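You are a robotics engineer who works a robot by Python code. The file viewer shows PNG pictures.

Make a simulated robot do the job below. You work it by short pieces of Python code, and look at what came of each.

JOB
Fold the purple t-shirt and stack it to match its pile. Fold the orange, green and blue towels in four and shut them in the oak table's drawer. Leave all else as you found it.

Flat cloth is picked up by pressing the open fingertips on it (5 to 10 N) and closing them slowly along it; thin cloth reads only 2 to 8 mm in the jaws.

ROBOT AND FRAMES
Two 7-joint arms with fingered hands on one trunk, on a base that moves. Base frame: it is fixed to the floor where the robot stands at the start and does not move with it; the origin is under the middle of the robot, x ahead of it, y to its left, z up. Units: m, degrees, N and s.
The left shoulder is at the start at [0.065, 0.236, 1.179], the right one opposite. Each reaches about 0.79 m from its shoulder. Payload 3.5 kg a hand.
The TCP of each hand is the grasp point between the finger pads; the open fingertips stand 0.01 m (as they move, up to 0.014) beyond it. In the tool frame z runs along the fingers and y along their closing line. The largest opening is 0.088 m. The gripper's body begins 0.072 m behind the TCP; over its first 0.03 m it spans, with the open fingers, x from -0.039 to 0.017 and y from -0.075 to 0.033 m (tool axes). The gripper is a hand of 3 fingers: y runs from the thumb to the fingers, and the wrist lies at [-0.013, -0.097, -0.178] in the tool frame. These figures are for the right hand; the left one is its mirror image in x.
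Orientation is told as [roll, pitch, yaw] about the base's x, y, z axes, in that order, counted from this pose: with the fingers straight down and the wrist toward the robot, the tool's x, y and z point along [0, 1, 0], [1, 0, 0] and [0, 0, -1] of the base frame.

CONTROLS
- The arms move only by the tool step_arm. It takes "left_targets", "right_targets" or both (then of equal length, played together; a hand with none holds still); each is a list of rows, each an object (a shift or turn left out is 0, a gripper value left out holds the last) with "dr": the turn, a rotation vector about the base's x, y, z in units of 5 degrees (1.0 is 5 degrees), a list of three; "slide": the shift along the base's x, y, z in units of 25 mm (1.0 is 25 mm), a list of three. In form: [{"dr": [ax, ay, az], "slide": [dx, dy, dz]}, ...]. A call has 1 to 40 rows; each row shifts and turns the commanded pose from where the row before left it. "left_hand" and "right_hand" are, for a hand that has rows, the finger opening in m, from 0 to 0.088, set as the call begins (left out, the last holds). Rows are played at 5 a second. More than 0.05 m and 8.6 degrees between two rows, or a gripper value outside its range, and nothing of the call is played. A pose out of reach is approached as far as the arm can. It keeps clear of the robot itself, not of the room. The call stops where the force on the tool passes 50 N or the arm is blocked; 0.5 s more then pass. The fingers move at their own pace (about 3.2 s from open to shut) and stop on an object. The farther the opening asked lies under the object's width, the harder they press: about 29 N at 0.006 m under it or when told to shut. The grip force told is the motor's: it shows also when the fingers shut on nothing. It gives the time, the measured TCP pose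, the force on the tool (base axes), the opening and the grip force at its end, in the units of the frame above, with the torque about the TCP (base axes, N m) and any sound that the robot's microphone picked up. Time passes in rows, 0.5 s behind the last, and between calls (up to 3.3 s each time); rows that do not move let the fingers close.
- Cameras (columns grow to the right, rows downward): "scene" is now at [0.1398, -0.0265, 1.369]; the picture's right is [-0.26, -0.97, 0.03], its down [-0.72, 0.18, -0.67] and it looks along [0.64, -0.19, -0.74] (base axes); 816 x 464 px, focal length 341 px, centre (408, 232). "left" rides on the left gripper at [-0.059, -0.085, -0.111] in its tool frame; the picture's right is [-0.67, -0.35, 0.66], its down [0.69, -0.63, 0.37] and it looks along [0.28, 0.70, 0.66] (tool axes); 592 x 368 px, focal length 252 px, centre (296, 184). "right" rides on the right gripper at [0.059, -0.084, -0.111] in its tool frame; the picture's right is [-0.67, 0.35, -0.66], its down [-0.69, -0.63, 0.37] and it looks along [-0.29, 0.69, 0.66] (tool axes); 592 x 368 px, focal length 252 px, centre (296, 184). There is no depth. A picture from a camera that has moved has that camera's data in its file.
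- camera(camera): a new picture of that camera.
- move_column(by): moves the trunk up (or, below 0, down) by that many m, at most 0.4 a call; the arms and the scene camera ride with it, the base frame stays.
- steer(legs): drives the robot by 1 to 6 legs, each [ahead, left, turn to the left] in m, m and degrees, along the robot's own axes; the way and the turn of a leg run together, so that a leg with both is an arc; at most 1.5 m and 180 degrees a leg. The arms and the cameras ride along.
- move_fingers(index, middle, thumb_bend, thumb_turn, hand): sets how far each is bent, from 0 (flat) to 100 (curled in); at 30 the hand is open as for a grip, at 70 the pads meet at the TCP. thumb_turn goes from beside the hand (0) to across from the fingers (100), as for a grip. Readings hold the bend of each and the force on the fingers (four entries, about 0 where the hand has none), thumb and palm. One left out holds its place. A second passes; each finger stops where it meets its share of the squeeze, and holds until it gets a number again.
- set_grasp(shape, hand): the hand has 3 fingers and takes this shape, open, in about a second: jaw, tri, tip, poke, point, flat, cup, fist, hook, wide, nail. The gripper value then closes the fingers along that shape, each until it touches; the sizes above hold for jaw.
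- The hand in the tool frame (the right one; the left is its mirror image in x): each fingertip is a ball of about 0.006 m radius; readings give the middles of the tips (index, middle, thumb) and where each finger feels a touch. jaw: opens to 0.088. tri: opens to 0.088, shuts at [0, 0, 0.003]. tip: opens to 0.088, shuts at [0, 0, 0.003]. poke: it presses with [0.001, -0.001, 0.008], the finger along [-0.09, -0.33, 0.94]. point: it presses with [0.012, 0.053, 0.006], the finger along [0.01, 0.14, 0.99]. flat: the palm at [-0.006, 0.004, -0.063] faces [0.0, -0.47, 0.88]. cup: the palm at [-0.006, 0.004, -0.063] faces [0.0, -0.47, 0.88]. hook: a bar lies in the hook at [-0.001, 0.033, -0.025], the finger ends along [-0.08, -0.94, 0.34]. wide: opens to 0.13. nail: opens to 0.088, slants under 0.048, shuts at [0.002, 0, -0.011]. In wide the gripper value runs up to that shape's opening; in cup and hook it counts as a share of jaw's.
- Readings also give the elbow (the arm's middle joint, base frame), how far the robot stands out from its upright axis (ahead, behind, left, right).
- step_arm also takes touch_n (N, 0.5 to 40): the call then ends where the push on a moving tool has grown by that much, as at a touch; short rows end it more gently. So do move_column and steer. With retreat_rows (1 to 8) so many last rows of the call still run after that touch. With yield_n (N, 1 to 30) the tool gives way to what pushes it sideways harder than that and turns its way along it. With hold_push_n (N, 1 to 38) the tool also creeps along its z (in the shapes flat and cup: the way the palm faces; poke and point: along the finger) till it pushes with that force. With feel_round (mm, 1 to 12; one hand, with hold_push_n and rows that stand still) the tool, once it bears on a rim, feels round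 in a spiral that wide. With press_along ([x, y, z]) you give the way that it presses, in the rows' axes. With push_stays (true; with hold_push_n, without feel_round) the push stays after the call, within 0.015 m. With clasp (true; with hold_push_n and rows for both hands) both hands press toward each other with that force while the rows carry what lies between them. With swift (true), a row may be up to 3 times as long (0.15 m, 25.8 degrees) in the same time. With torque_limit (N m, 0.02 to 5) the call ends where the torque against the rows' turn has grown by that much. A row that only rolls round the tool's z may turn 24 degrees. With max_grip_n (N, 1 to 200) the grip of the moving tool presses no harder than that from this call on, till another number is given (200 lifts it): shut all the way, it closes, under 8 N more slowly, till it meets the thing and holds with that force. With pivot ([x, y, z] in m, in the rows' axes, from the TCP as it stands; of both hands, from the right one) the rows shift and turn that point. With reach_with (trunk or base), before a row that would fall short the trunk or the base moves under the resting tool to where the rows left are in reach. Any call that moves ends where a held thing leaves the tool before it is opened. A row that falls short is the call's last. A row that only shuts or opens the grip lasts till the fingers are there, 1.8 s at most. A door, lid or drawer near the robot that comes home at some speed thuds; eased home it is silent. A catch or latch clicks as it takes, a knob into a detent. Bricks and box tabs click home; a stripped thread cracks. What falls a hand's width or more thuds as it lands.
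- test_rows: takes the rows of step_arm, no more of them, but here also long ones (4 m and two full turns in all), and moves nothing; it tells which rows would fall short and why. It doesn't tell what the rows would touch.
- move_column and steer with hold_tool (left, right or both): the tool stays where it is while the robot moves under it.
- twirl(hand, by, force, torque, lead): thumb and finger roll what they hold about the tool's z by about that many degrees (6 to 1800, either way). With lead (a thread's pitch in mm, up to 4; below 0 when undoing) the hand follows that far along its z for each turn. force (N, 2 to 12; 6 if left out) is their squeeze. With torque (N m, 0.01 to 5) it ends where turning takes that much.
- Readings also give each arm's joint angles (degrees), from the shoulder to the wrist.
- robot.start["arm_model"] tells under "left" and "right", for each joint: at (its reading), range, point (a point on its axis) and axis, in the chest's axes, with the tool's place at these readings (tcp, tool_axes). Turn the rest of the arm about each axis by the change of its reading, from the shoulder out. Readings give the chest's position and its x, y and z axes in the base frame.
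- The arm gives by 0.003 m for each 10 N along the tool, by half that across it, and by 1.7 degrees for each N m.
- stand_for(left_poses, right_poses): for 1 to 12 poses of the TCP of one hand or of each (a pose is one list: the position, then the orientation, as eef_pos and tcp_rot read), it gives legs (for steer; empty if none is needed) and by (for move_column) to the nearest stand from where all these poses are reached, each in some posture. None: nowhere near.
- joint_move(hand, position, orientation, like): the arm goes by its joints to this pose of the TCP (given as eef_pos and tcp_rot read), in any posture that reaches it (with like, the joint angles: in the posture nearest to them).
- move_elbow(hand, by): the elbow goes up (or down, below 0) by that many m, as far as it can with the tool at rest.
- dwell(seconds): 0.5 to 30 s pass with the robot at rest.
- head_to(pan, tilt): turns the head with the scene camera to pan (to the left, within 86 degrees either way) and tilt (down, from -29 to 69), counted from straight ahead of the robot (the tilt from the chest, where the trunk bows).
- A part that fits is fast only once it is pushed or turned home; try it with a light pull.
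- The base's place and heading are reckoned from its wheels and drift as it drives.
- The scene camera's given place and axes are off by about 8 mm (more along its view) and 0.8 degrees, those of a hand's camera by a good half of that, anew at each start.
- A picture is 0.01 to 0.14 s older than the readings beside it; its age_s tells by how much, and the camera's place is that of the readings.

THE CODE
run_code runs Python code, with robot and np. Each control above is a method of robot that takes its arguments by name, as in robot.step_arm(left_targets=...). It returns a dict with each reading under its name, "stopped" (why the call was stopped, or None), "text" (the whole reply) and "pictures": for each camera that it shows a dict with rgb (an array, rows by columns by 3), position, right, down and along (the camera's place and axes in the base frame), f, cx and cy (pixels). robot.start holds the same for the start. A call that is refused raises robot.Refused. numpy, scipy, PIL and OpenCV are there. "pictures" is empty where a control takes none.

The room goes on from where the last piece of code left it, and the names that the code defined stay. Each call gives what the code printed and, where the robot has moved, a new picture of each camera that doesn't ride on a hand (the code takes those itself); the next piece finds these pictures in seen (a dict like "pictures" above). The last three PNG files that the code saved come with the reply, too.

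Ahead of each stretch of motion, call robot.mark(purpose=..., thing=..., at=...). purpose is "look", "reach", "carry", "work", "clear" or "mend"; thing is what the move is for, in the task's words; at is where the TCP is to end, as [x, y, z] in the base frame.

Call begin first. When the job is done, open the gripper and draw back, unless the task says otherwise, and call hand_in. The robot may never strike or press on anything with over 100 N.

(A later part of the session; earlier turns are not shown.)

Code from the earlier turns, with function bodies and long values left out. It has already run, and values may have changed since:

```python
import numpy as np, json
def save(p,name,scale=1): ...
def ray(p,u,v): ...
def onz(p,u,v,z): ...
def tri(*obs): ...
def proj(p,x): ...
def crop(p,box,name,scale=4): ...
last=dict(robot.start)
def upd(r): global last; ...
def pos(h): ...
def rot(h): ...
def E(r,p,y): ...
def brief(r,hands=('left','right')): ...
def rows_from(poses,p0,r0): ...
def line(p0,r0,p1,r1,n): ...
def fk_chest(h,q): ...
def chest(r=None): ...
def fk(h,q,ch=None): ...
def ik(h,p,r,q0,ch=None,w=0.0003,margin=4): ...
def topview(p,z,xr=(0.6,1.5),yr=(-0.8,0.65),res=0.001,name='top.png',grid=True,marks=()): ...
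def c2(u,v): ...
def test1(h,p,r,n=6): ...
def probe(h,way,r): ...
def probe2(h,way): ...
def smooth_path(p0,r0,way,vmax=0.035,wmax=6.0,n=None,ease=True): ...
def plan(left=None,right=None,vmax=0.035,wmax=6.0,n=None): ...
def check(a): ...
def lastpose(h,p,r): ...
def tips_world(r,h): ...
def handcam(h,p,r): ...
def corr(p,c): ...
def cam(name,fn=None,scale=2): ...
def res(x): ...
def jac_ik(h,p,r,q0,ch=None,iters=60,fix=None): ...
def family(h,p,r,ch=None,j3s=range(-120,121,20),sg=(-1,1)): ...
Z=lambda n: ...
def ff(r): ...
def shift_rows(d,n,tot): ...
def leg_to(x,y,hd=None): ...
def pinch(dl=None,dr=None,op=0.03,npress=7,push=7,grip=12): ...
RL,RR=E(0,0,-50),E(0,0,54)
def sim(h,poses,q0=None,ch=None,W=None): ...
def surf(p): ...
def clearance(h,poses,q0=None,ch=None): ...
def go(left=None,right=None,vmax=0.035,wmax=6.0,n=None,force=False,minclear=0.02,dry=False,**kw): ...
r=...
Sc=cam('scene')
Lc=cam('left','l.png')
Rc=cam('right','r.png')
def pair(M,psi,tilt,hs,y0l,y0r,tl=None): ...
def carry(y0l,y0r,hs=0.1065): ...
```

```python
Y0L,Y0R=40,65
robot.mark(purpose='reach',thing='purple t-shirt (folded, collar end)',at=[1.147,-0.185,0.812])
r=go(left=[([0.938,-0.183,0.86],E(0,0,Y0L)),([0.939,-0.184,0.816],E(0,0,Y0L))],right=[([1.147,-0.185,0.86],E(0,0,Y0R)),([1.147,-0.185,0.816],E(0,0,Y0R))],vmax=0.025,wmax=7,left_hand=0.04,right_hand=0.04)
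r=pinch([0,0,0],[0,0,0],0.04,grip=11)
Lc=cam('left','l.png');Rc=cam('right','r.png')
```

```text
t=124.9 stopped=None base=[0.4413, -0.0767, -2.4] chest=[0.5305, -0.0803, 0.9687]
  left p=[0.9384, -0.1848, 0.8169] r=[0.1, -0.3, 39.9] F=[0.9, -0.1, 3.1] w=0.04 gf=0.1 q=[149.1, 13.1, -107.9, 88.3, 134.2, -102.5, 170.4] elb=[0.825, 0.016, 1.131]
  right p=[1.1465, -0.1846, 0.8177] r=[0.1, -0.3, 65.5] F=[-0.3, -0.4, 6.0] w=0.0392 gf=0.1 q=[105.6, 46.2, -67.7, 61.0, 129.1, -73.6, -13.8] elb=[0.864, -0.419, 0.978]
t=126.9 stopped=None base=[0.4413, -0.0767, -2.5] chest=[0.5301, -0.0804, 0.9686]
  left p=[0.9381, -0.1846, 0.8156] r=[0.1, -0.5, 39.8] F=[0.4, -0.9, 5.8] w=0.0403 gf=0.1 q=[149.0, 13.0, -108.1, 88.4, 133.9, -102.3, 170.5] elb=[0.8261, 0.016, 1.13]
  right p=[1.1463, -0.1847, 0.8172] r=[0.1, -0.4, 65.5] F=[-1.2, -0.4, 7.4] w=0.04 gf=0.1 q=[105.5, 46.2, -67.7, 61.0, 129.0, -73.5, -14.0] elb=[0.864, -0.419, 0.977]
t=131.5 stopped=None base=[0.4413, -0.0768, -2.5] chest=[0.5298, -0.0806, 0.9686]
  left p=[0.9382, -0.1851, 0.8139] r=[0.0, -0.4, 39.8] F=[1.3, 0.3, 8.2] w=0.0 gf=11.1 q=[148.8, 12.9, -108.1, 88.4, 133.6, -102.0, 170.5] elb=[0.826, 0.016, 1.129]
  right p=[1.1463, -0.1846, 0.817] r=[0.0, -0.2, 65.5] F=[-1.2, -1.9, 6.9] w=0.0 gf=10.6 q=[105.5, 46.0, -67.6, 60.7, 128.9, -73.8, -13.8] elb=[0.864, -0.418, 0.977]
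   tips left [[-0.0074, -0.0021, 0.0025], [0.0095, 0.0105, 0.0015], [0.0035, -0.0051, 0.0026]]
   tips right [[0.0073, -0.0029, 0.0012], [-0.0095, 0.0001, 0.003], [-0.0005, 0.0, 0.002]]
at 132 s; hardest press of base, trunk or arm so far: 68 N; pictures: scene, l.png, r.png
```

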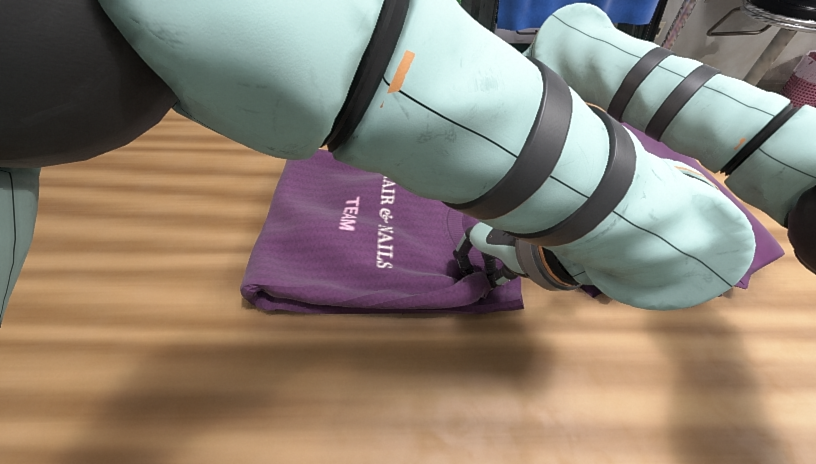

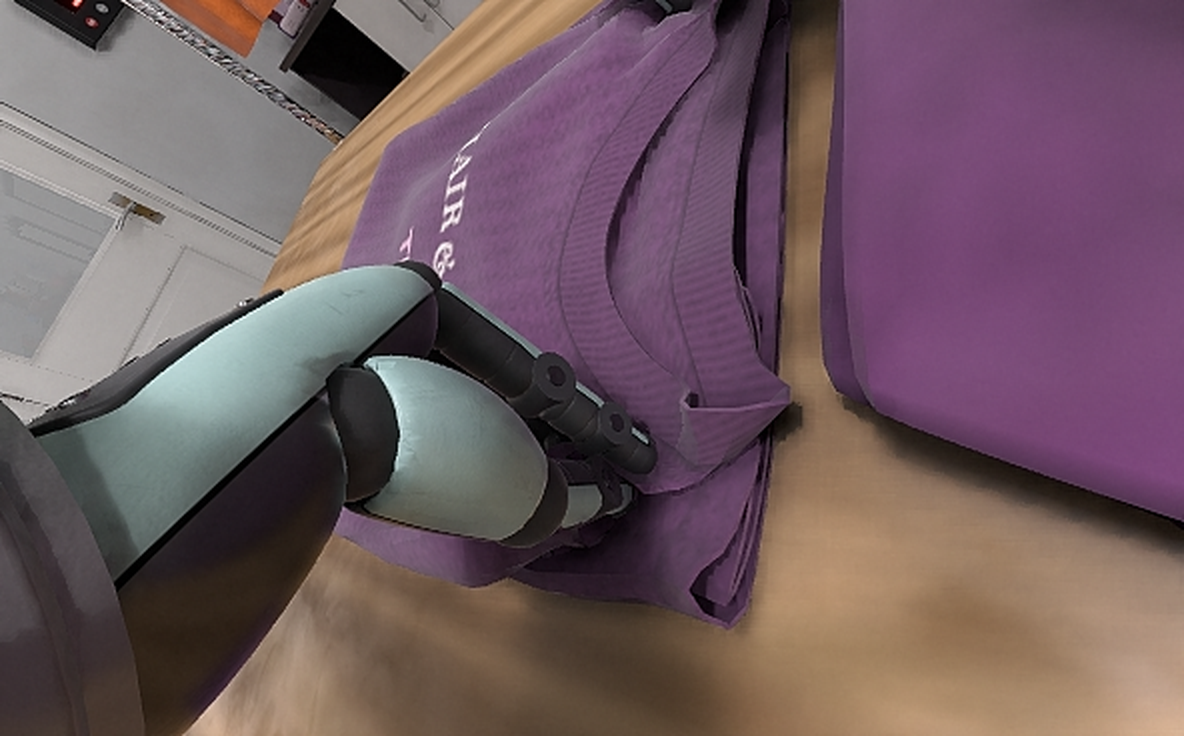

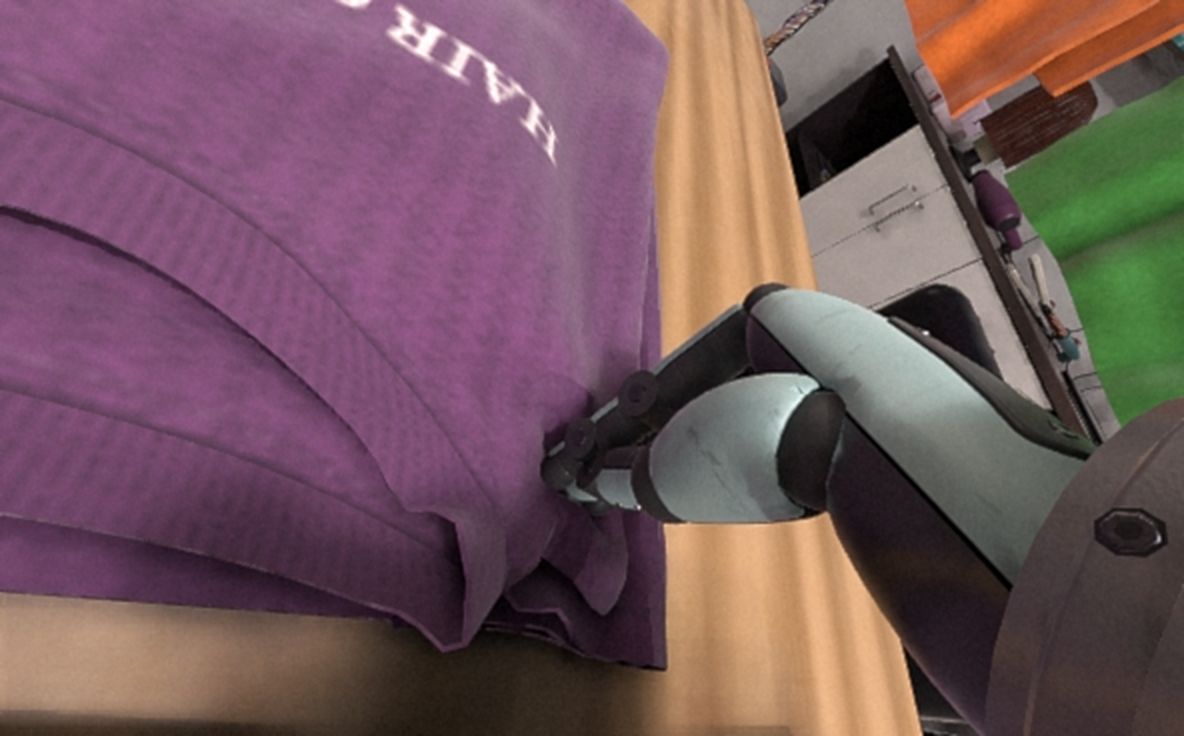

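```python
robot.mark(purpose='carry',thing='purple t-shirt (folded)',at=[1.147,-0.18,0.85])
r=go(left=[(pos('left')+[0,0.004,0.035],E(0,0,38))],right=[(pos('right')+[0,0.004,0.033],rot('right'))],vmax=0.012)
print(r['left_fingertips'],r['right_fingertips'])
Lc=cam('left','l.png');Rc=cam('right','r.png')
```

```text
t=133.1 stopped=None base=[0.4413, -0.0767, -2.5] chest=[0.5317, -0.0805, 0.9683]
  left p=[0.9386, -0.1807, 0.8457] r=[0.0, -0.1, 38.4] F=[-0.5, -1.3, 0.0] w=0.0 gf=10.9 q=[152.0, 16.2, -106.7, 89.9, 136.0, -103.5, 168.0] elb=[0.819, 0.029, 1.149]
  right p=[1.1472, -0.181, 0.848] r=[0.1, -0.1, 65.5] F=[-0.5, -0.8, -1.5] w=0.0 gf=3.0 q=[108.7, 46.0, -66.9, 59.9, 130.7, -77.5, -11.2] elb=[0.865, -0.414, 0.993]
[[-0.0074, -0.0021, 0.0025], [0.0095, 0.0105, 0.0015], [0.0043, -0.0034, 0.0024]] [[0.0057, -0.0005, 0.002], [-0.0098, 0.0012, 0.0024], [-0.0016, -0.0009, 0.0027]]
at 134 s; hardest press of base, trunk or arm so far: 68 N; pictures: scene, l.png, r.png
```

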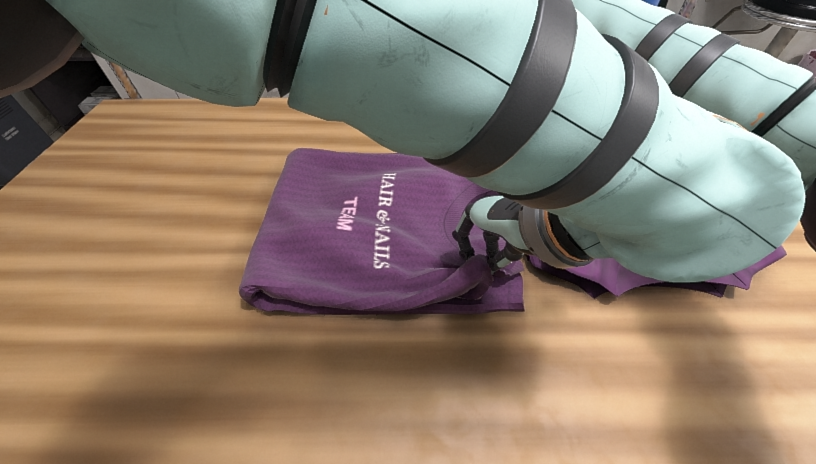

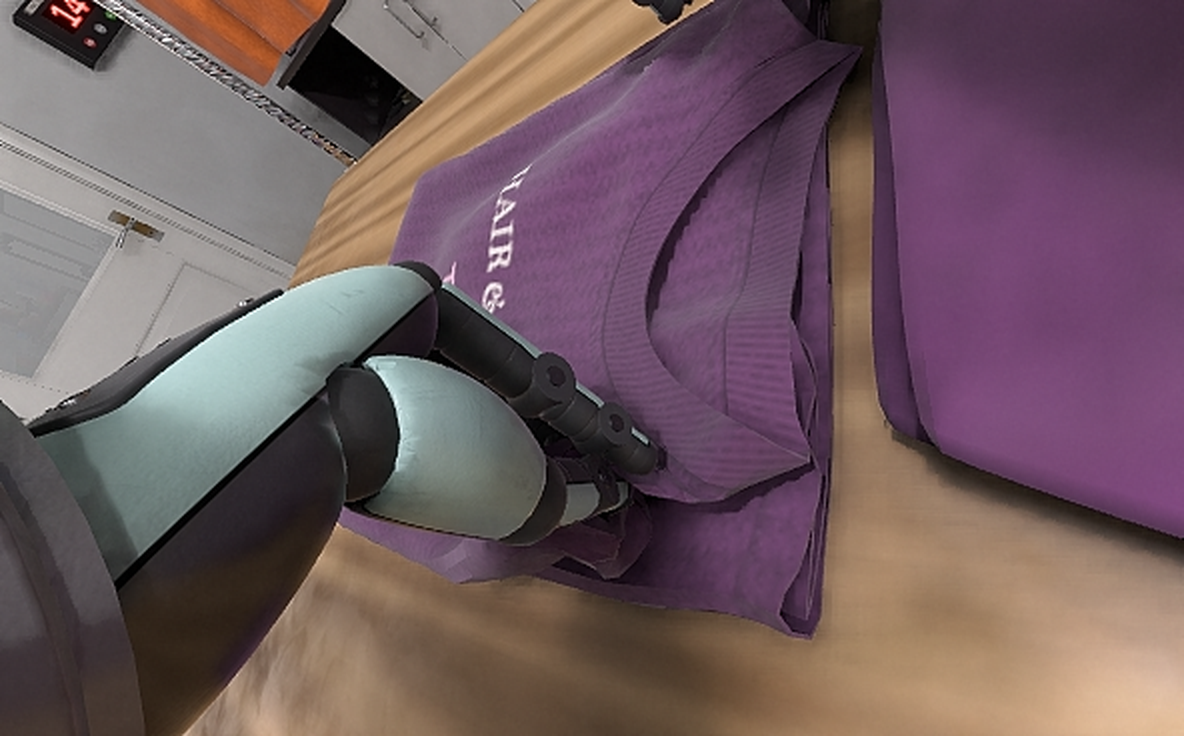

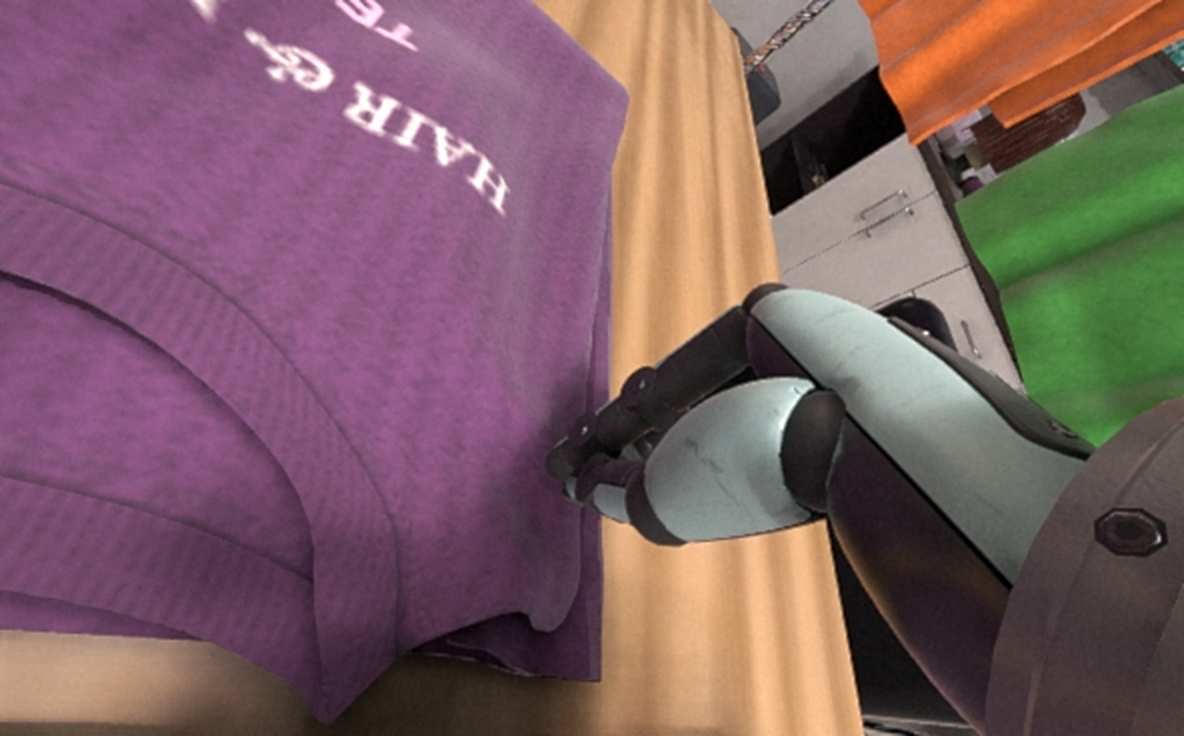

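```python
robot.mark(purpose='mend',thing='purple t-shirt (set the shoulder back)',at=[0.934,-0.19,0.822])
r=go(left=[([0.934,-0.190,0.822],E(0,0,37))],vmax=0.015)
r=upd(robot.step_arm(left_targets=shift_rows([-0.012,-0.008,0.002],6,7),right_targets=shift_rows([0,0.0,0.03],6,7),left_hand=0.04,right_hand=0.045));brief(r)
r=go(left=[([0.915,-0.197,0.85],E(0,0,34)),([0.93,-0.10,0.89],E(-10,0,32))],right=[([1.14,-0.10,0.90],E(-10,0,68))],vmax=0.03,left_hand=0.045)
Sc=cam('scene');topview(Sc,0.82,xr=(0.85,1.3),yr=(-0.45,0.35),res=0.0006)
Lc=cam('left','l.png');Rc=cam('right','r.png')
def ch_at(bx,by,hd):
    c,C=chest();b=np.array(last['robot x, y, heading']);Rz=E(0,0,hd-b[2]).as_matrix()
    return Rz@(c-[b[0],b[1],0])+[bx,by,0],Rz@C
def moved(h,bx,by,hd):
    b=np.array(last['robot x, y, heading']);Rz=E(0,0,hd-b[2])
    return Rz.apply(pos(h)-[b[0],b[1],0])+[bx,by,0],Rz*rot(h)
for B in [(0.455,0.08,-2.5),(0.46,0.14,-2.5),(0.48,0.2,-2.5)]:
  for h,p,rr in [('left',[0.96,0.088,0.822],E(-35,0,0)*E(0,0,50)),('left',[0.96,0.088,0.822],E(-35,0,0)*E(0,0,65)),('right',[1.14,0.088,0.822],E(-35,0,0)*E(0,0,70))]:
    p0,r0=moved(h,*B);o=sim(h,line(p0,r0,p,rr,10),ch=ch_at(*B));print(B,h,o[-1][0].round(0),o[-1][1].round(2),round(o[-1][3],4))
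```

```text
t=135.1 stopped=None base=[0.4413, -0.0767, -2.4] chest=[0.5316, -0.0806, 0.9684]
  left p=[0.9338, -0.1901, 0.8227] r=[-0.1, 0.5, 36.6] F=[0.9, 0.3, 1.8] w=0.0 gf=10.8 q=[149.8, 14.0, -106.7, 89.8, 132.8, -101.2, 168.0] elb=[0.824, 0.02, 1.136]
t=137.1 stopped=None base=[0.4413, -0.0767, -2.5] chest=[0.5317, -0.0805, 0.9683]
  left p=[0.9218, -0.1977, 0.8238] r=[-0.1, 0.6, 36.6] F=[-1.0, 1.0, -0.7] w=0.0381 gf=0.1 q=[151.0, 12.5, -106.3, 89.8, 134.4, -101.3, 169.2] elb=[0.818, 0.012, 1.138]
  right p=[1.1471, -0.1807, 0.8771] r=[0.1, -0.1, 65.5] F=[0.2, 1.1, -0.2] w=0.0451 gf=0.0 q=[111.5, 45.9, -66.1, 58.1, 132.7, -81.3, -9.4] elb=[0.865, -0.409, 1.007]
t=139.1 stopped=None base=[0.4413, -0.0768, -2.5] chest=[0.5318, -0.0802, 0.9678]
  left p=[0.9303, -0.0996, 0.8901] r=[-9.8, -0.1, 32.2] F=[-1.7, -2.5, 0.0] w=0.0437 gf=0.0 q=[156.0, 39.3, -104.8, 117.5, 121.9, -96.2, 171.3] elb=[0.815, 0.144, 1.191]
  right p=[1.1395, -0.0997, 0.9002] r=[-10.0, 0.0, 67.7] F=[1.7, 0.5, 0.9] w=0.0451 gf=0.0 q=[118.0, 40.3, -70.8, 64.2, 121.1, -72.9, -3.2] elb=[0.872, -0.372, 1.03]
(0.455, 0.08, -2.5) left [ 163.   43. -134.  124.  104.  -42.  172.] [0.81 0.33 1.21] 0.0001
(0.455, 0.08, -2.5) left [ 159.   44. -129.  119.  123.  -52.  172.] [0.83 0.33 1.2 ] 0.0
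(0.455, 0.08, -2.5) right [ 124.    7.  -83.   21.  126. -100.   -5.] [ 0.88 -0.04  1.  ] 0.0001
(0.46, 0.14, -2.5) left [ 164.   32. -130.  117.  113.  -41.  172.] [0.82 0.33 1.21] 0.0001
(0.46, 0.14, -2.5) left [ 160.   33. -126.  111.  130.  -51.  172.] [0.83 0.33 1.2 ] 0.0
(0.46, 0.14, -2.5) right [121.  26. -85.  49. 125. -97.   3.] [ 0.9  -0.08  1.02] 0.0
(0.48, 0.2, -2.5) left [ 166.   21. -127.  110.  122.  -41.  172.] [0.82 0.33 1.21] 0.0
(0.48, 0.2, -2.5) left [ 163.   22. -124.  104.  139.  -50.  172.] [0.83 0.33 1.2 ] 0.0
(0.48, 0.2, -2.5) right [120.  40. -86.  68. 123. -95.   6.] [ 0.91 -0.09  1.03] 0.0
at 139 s; hardest press of base, trunk or arm so far: 68 N; pictures: scene, top.png, l.png, r.png
```

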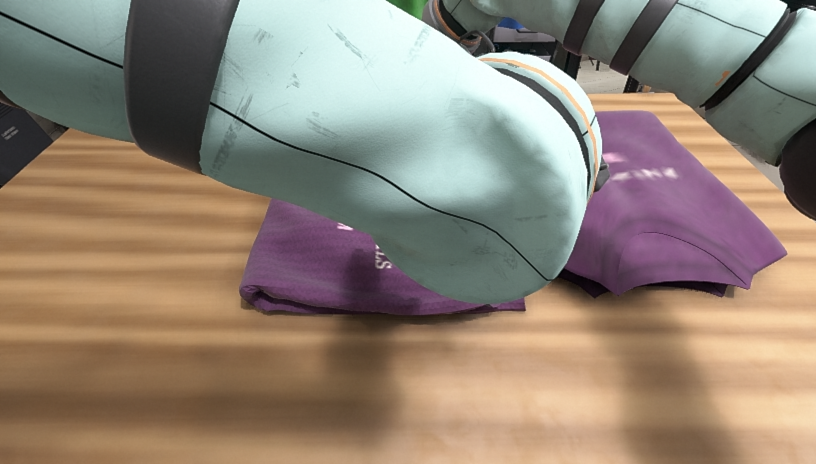

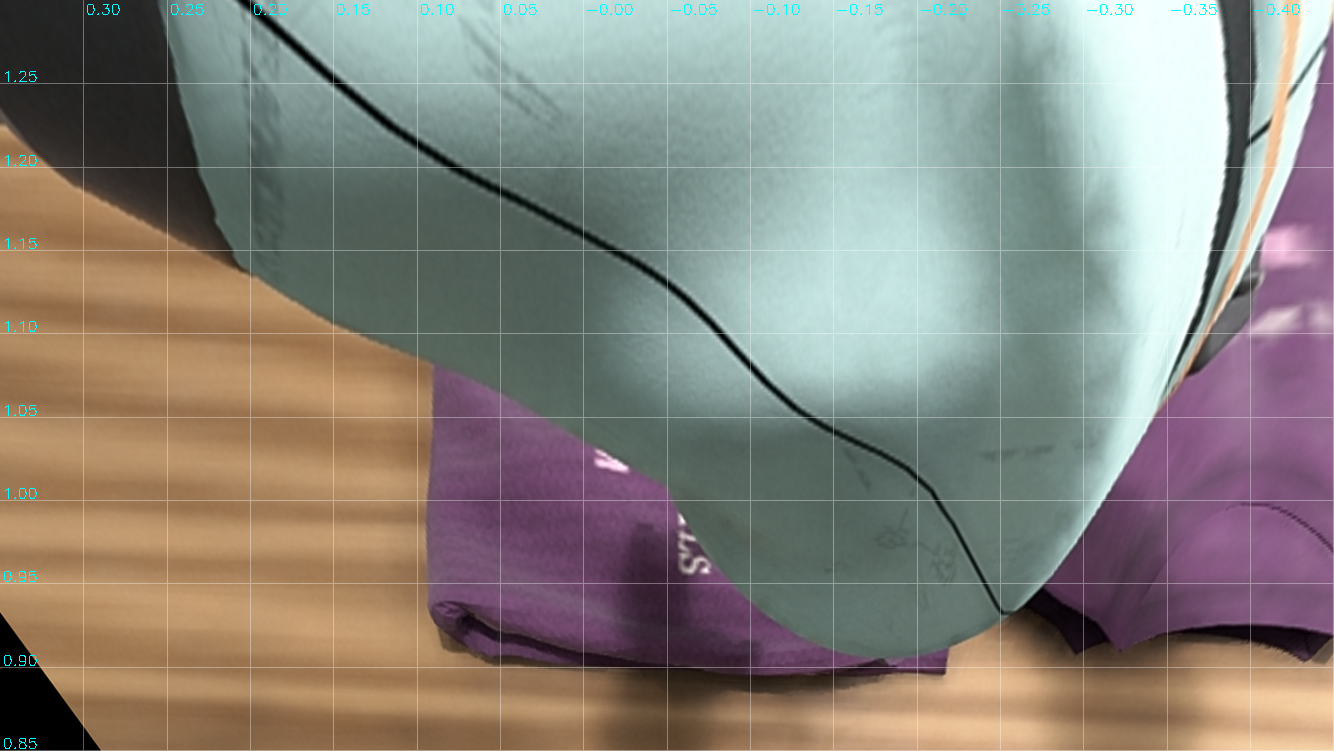

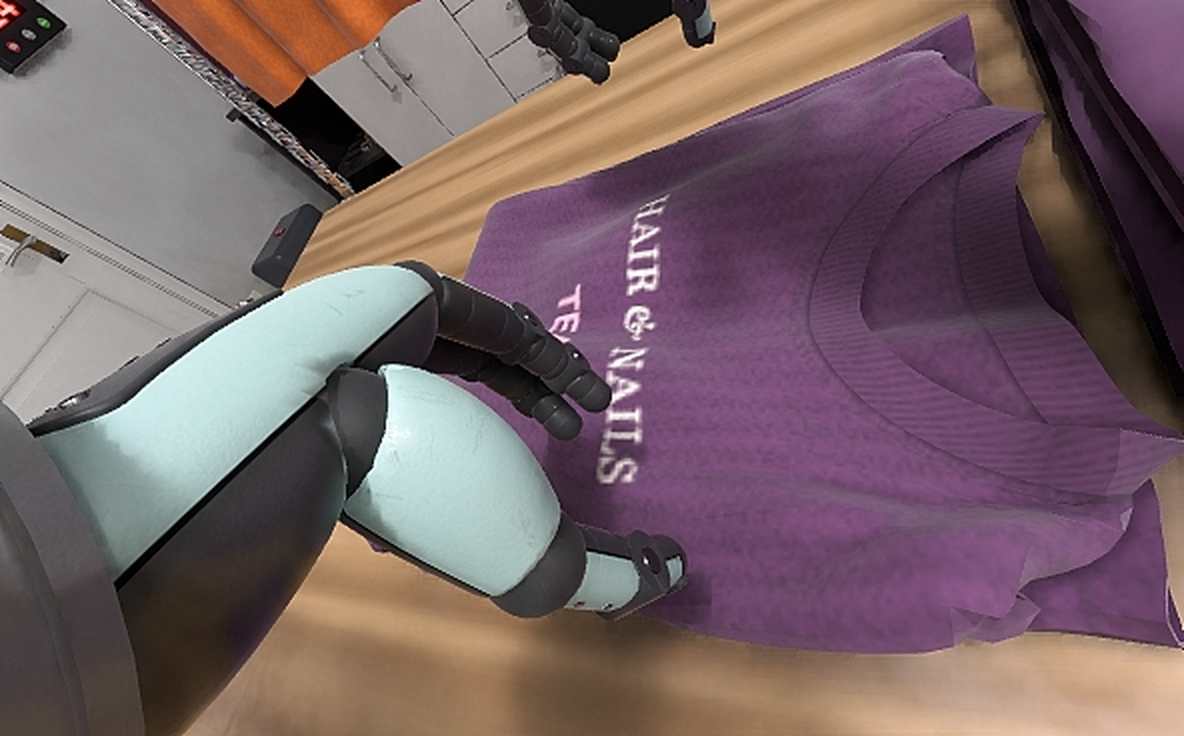

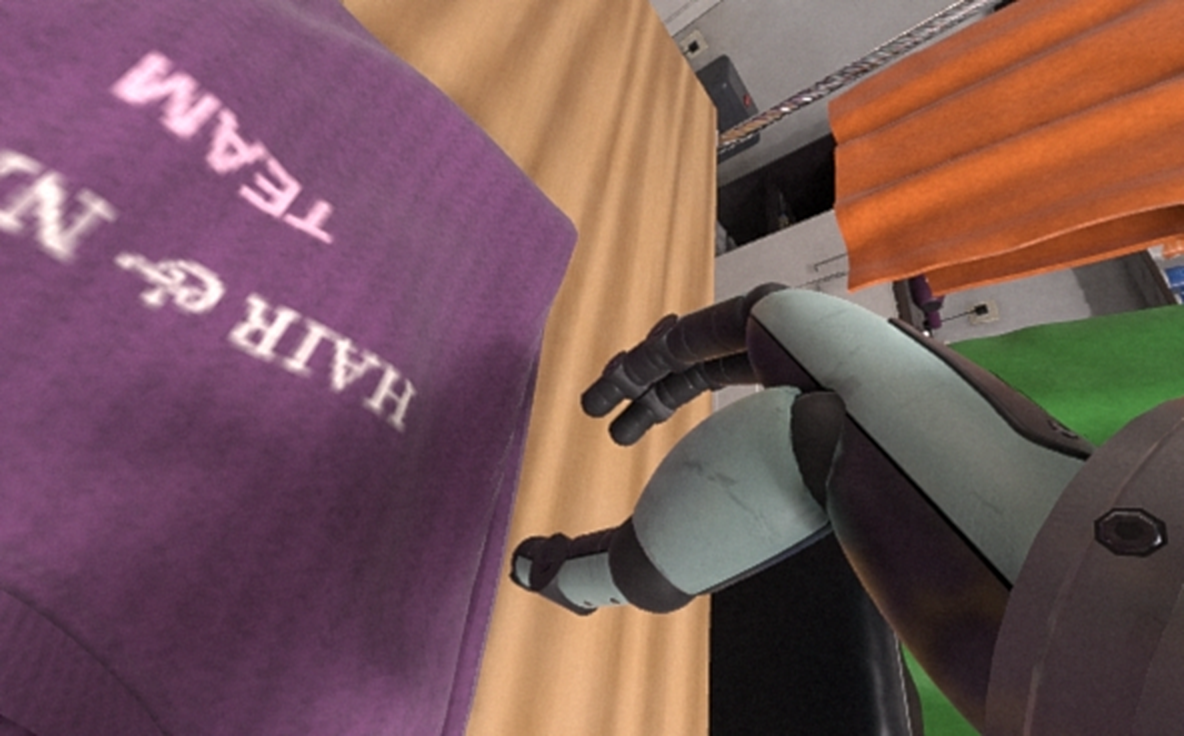

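```python
robot.mark(purpose='reach',thing='purple t-shirt (its fold)',at=[1.158,0.12,0.90])
r=upd(robot.steer(legs=[leg_to(0.462,0.15)]));brief(r)
Sa=cam('scene');La=cam('left');Ra=cam('right')
GL,GR=E(-45,0,0)*E(0,0,58),E(-45,0,0)*E(0,0,74)
go(left=[([0.958,0.11,0.865],GL),([0.958,0.09,0.815],GL)],right=[([1.145,0.11,0.865],GR),([1.145,0.09,0.815],GR)],dry=True)
r=go(left=[([0.958,0.115,0.868],GL)],right=[([1.145,0.115,0.868],GR)],left_hand=0.036,right_hand=0.036)
Sc=cam('scene');topview(Sc,0.817,xr=(0.85,1.3),yr=(-0.3,0.3),res=0.0006)
Lc=cam('left','l.png');Rc=cam('right','r.png')
```

```text
t=141.3 stopped=None base=[0.4599, 0.1528, -2.5] chest=[0.5526, 0.1467, 0.9678]
  left p=[0.9512, 0.1281, 0.89] r=[-9.8, -0.1, 32.4] F=[-1.2, -1.4, 0.7] w=0.0437 gf=0.0 q=[156.0, 39.3, -104.8, 117.4, 122.0, -96.2, 171.3] elb=[0.835, 0.37, 1.191]
  right p=[1.1607, 0.1288, 0.9004] r=[-10.0, 0.2, 67.9] F=[1.7, -0.4, 0.6] w=0.0451 gf=0.0 q=[118.2, 40.1, -70.8, 63.8, 121.2, -73.2, -3.3] elb=[0.893, -0.145, 1.03]
clear left 0.14 (11, np.float64(1.0)) end q [ 166.   29. -137.  118.  114.  -24.  172.] elbow [0.809 0.326 1.214] maxerr 0.0001
clear right 0.145 (11, np.float64(0.0)) end q [ 122.   17.  -87.   37.  126. -106.   -2.] elbow [ 0.899 -0.023  1.009] maxerr 0.0003
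right hand would fall short: row 7, 8 (row 7: the arm would meet the robot's body; short by 0.004 m and 2.0 degrees; another posture of the arm reaches the last pose; with reach_with the robot looks for a place from which the rows are in reach)
left fingertips at the last pose, as now bent (base frame): [[0.977, 0.101, 0.797], [0.965, 0.107, 0.793], [0.942, 0.07, 0.83]]
right fingertips at the last pose, as now bent (base frame): [[1.148, 0.106, 0.793], [1.162, 0.103, 0.796], [1.137, 0.067, 0.833]]
rows 12 ok False
right hand would fall short: row 10 (row 10: the arm is stretched; short by 0.003 m and 3.0 degrees; the last pose is in reach with the trunk moved by -0.05 m; with reach_with the robot looks for a place from which the rows are in reach)
left fingertips at the last pose, as now bent (base frame): [[0.977, 0.126, 0.85], [0.965, 0.132, 0.846], [0.942, 0.095, 0.883]]
right fingertips at the last pose, as now bent (base frame): [[1.148, 0.132, 0.846], [1.162, 0.129, 0.849], [1.137, 0.092, 0.886]]
Traceback (most recent call last):
  File "code62", line 7, in <module>
    r=go(left=[([0.958,0.115,0.868],GL)],right=[([1.145,0.115,0.868],GR)],left_hand=0.036,right_hand=0.036)
  File "code55", line 26, in go
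    if not ok and not force: raise RuntimeError('not in reach or not clear')
                             ^^^^^^^^^^^^^^^^^^^^^^^^^^^^^^^^^^^^^^^^^^^^^^^
RuntimeError: not in reach or not clear
at 141 s; hardest press of base, trunk or arm so far: 68 N; pictures: scene
```

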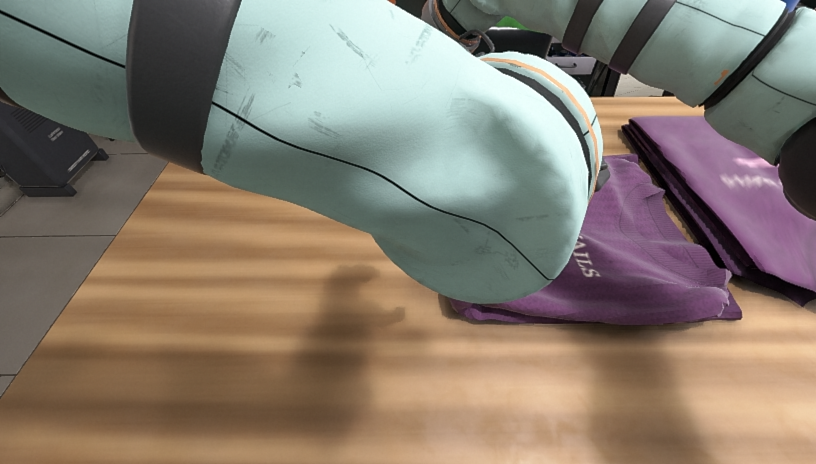

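```python
for rl,yl,yr,xl,xr in [(-40,55,70,0.955,1.14),(-42,55,65,0.955,1.14),(-38,55,72,0.955,1.14),(-45,58,74,0.95,1.135)]:
    GL,GR=E(rl,0,0)*E(0,0,yl),E(rl,0,0)*E(0,0,yr);print(rl,yl,yr,xl,xr)
    go(left=[([xl,0.102,0.85],GL),([xl,0.095,0.822],GL),([xl,0.08,0.814],GL)],right=[([xr,0.102,0.85],GR),([xr,0.095,0.822],GR),([xr,0.08,0.814],GR)],dry=True)
save(La,'l.png',2);save(Ra,'r.png',2)
topview(La,0.817,xr=(0.85,1.3),yr=(-0.3,0.3),res=0.0006)
```

```text
-40 55 70 0.955 1.14
clear left 0.143 (10, np.float64(1.0)) end q [ 166.   27. -134.  116.  117.  -31.  172.] elbow [0.807 0.311 1.211] maxerr 0.0001
clear right 0.156 (10, np.float64(0.0)) end q [121.  26. -87.  51. 124. -99.   4.] elbow [ 0.904 -0.069  1.02 ] maxerr 0.0001
rows 11 ok True
-42 55 65 0.955 1.14
clear left 0.14 (10, np.float64(1.0)) end q [ 167.   26. -136.  117.  115.  -26.  172.] elbow [0.802 0.308 1.215] maxerr 0.0002
clear right 0.154 (10, np.float64(1.0)) end q [122.  27. -90.  54. 121. -98.  10.] elbow [ 0.903 -0.068  1.025] maxerr 0.0001
rows 11 ok True
-38 55 72 0.955 1.14
clear left 0.144 (9, np.float64(1.0)) end q [ 165.   27. -132.  115.  118.  -35.  172.] elbow [0.811 0.313 1.208] maxerr 0.0001
clear right 0.154 (9, np.float64(0.0)) end q [121.  27. -86.  51. 125. -99.   2.] elbow [ 0.904 -0.074  1.018] maxerr 0.0001
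rows 10 ok True
-45 58 74 0.95 1.135
clear left 0.139 (11, np.float64(1.0)) end q [ 168.   26. -137.  118.  116.  -22.  172.] elbow [0.799 0.309 1.217] maxerr 0.0001
clear right 0.153 (11, np.float64(0.0)) end q [ 122.   23.  -88.   46.  126. -105.    2.] elbow [ 0.903 -0.05   1.017] maxerr 0.0002
rows 12 ok True
at 141 s; hardest press of base, trunk or arm so far: 68 N; pictures: scene, l.png, r.png, top.png
```

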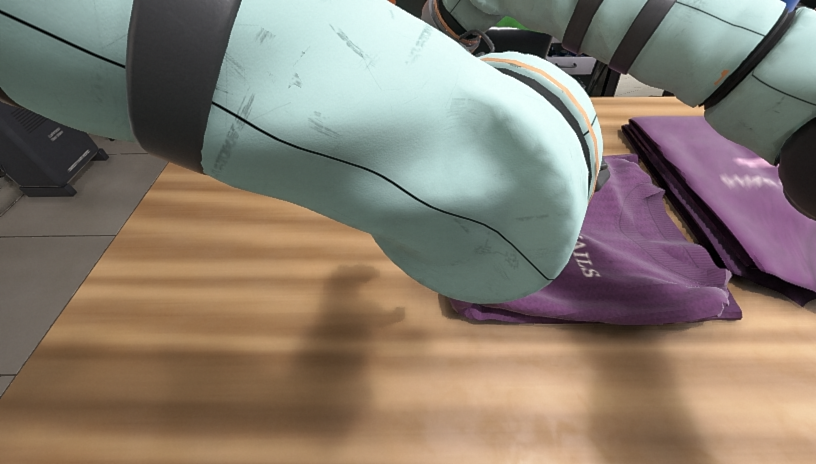

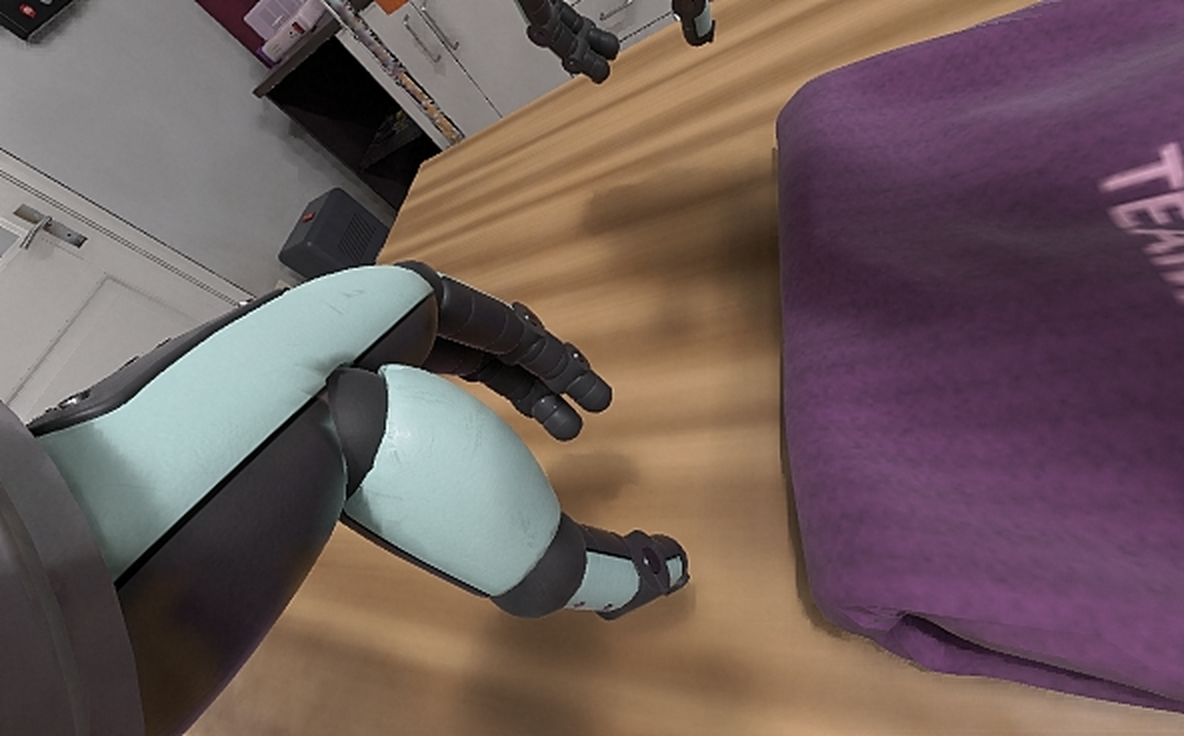

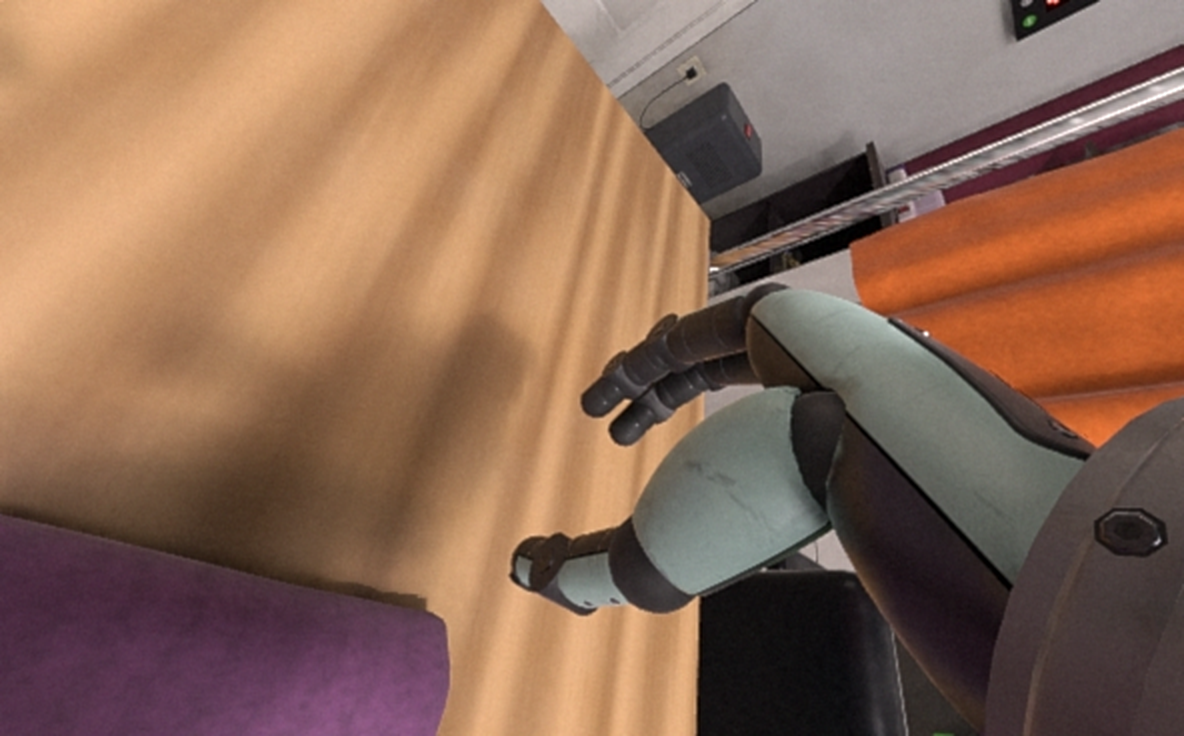

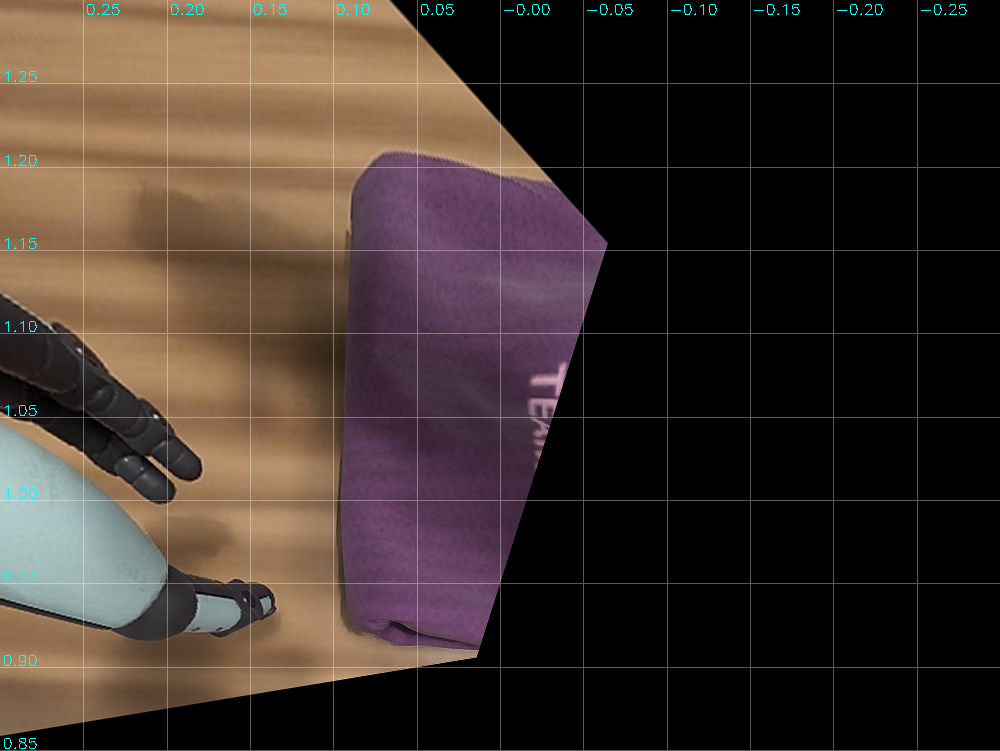

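```python
GL,GR=E(-43,0,0)*E(0,0,56),E(-43,0,0)*E(0,0,68)
r=go(left=[([0.959,0.102,0.85],GL),([0.959,0.092,0.829],GL)],right=[([1.138,0.098,0.85],GR),([1.138,0.086,0.829],GR)],left_hand=0.038,right_hand=0.038)
print(tips_world(last,'left').round(3),tips_world(last,'right').round(3))
Lc=cam('left','l.png');Rc=cam('right','r.png')
```

```text
t=144.5 stopped=None base=[0.4599, 0.1526, -2.5] chest=[0.5521, 0.146, 0.9685]
  left p=[0.9585, 0.0915, 0.8292] r=[-27.4, 34.2, 47.3] F=[-2.8, -2.1, 2.6] w=0.0377 gf=0.1 q=[164.8, 34.2, -131.6, 118.5, 113.5, -33.4, 173.4] elb=[0.809, 0.347, 1.215]
  right p=[1.1377, 0.0836, 0.8292] r=[-19.5, 39.0, 60.9] F=[-0.9, -1.6, 1.0] w=0.0389 gf=0.1 q=[123.7, 24.9, -88.4, 50.7, 123.7, -102.1, 8.4] elb=[0.897, -0.061, 1.032]
[[0.976 0.102 0.814]
 [0.966 0.109 0.809]
 [0.944 0.074 0.841]] [[1.142 0.1   0.81 ]
 [1.156 0.097 0.814]
 [1.128 0.064 0.844]]
at 145 s; hardest press of base, trunk or arm so far: 68 N; pictures: scene, l.png, r.png
```

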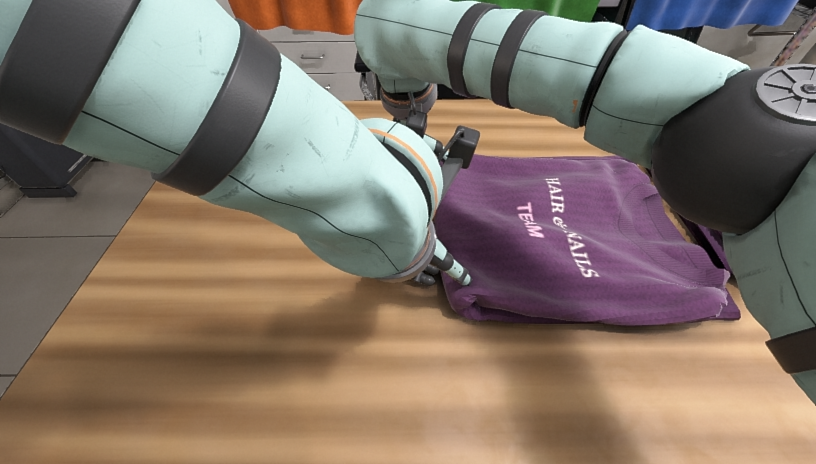

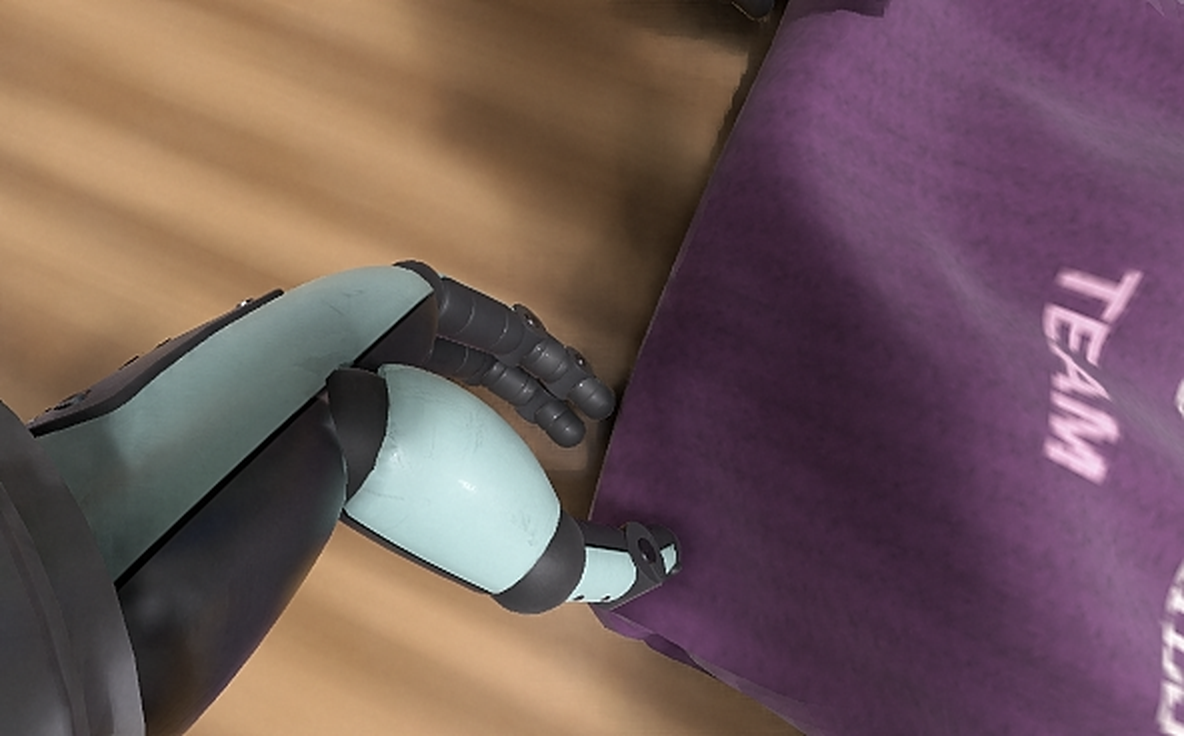

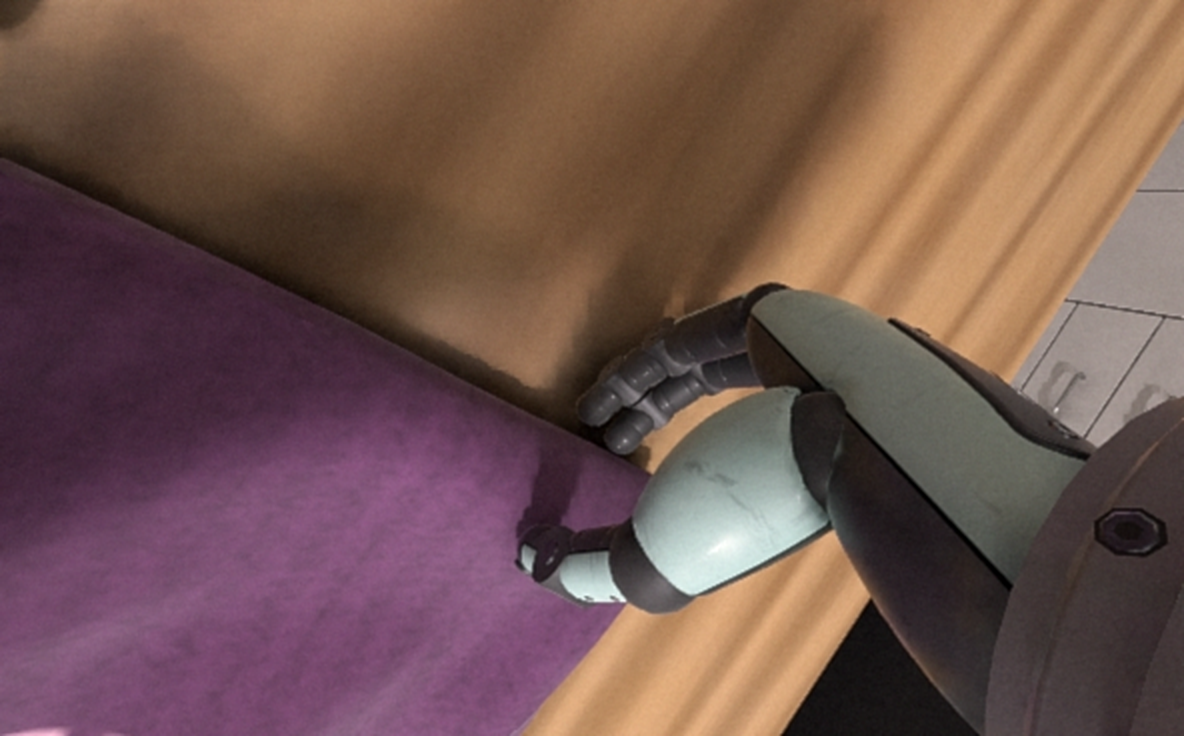

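```python
robot.mark(purpose='carry',thing='purple t-shirt (folded)',at=[1.138,0.07,0.86])
rows=[{'slide':[0,-0.004/0.025,0]}]*2+[{'slide':[0,-0.001/0.025,-0.0018/0.025]}]*5+Z(3)
r=upd(robot.step_arm(left_targets=rows,right_targets=rows,left_hand=0,right_hand=0,max_grip_n=15));brief(r);print(r['left_fingertips'],r['right_fingertips'])
Lc=cam('left','l0.png');
r=go(left=[(pos('left')+[0,-0.015,0.045],E(-35,0,0)*E(0,0,53))],right=[(pos('right')+[0,-0.015,0.045],E(-35,0,0)*E(0,0,68))],vmax=0.012)
print(r['left_fingertips'],r['right_fingertips'])
Lc=cam('left','l.png');Rc=cam('right','r.png')
```

```text
t=147.0 stopped=None base=[0.4599, 0.1526, -2.5] chest=[0.5519, 0.1461, 0.9684]
  left p=[0.9591, 0.0784, 0.8202] r=[-27.5, 34.1, 47.3] F=[0.6, -1.7, 4.7] w=0.0 gf=15.4 q=[164.8, 30.2, -132.4, 116.5, 114.0, -30.9, 173.7] elb=[0.809, 0.326, 1.212]
  right p=[1.1383, 0.0711, 0.8203] r=[-19.5, 39.1, 61.0] F=[-2.0, -2.8, 3.2] w=0.0 gf=14.9 q=[122.5, 27.1, -88.5, 53.4, 122.4, -100.9, 8.3] elb=[0.899, -0.074, 1.028]
[[-0.0041, 0.0032, 0.0039], [0.0081, -0.0006, 0.0035], [0.0006, -0.0075, 0.0028]] [[0.002, 0.0029, 0.0026], [-0.0104, 0.0017, 0.0052], [-0.0017, -0.0132, 0.0037]]
t=149.4 stopped=None base=[0.4599, 0.1526, -2.5] chest=[0.552, 0.1456, 0.9684]
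  left p=[0.9586, 0.0631, 0.8651] r=[-22.6, 27.5, 47.6] F=[-0.5, -1.4, 2.4] w=0.0 gf=15.0 q=[167.1, 30.5, -125.3, 109.4, 131.3, -49.4, 164.3] elb=[0.796, 0.324, 1.222]
  right p=[1.1378, 0.0557, 0.8649] r=[-14.7, 32.2, 63.8] F=[-1.1, -1.2, 0.6] w=0.0 gf=15.0 q=[123.9, 34.7, -83.4, 57.8, 126.6, -101.1, 6.7] elb=[0.894, -0.11, 1.048]
[[-0.0049, 0.0039, 0.0038], [0.0092, -0.0027, 0.0031], [-0.0028, -0.0071, 0.0031]] [[0.0038, 0.0032, 0.0039], [-0.0109, 0.0026, 0.0051], [-0.0017, -0.0132, 0.0037]]
at 150 s; hardest press of base, trunk or arm so far: 68 N; pictures: scene, l0.png, l.png, r.png
```

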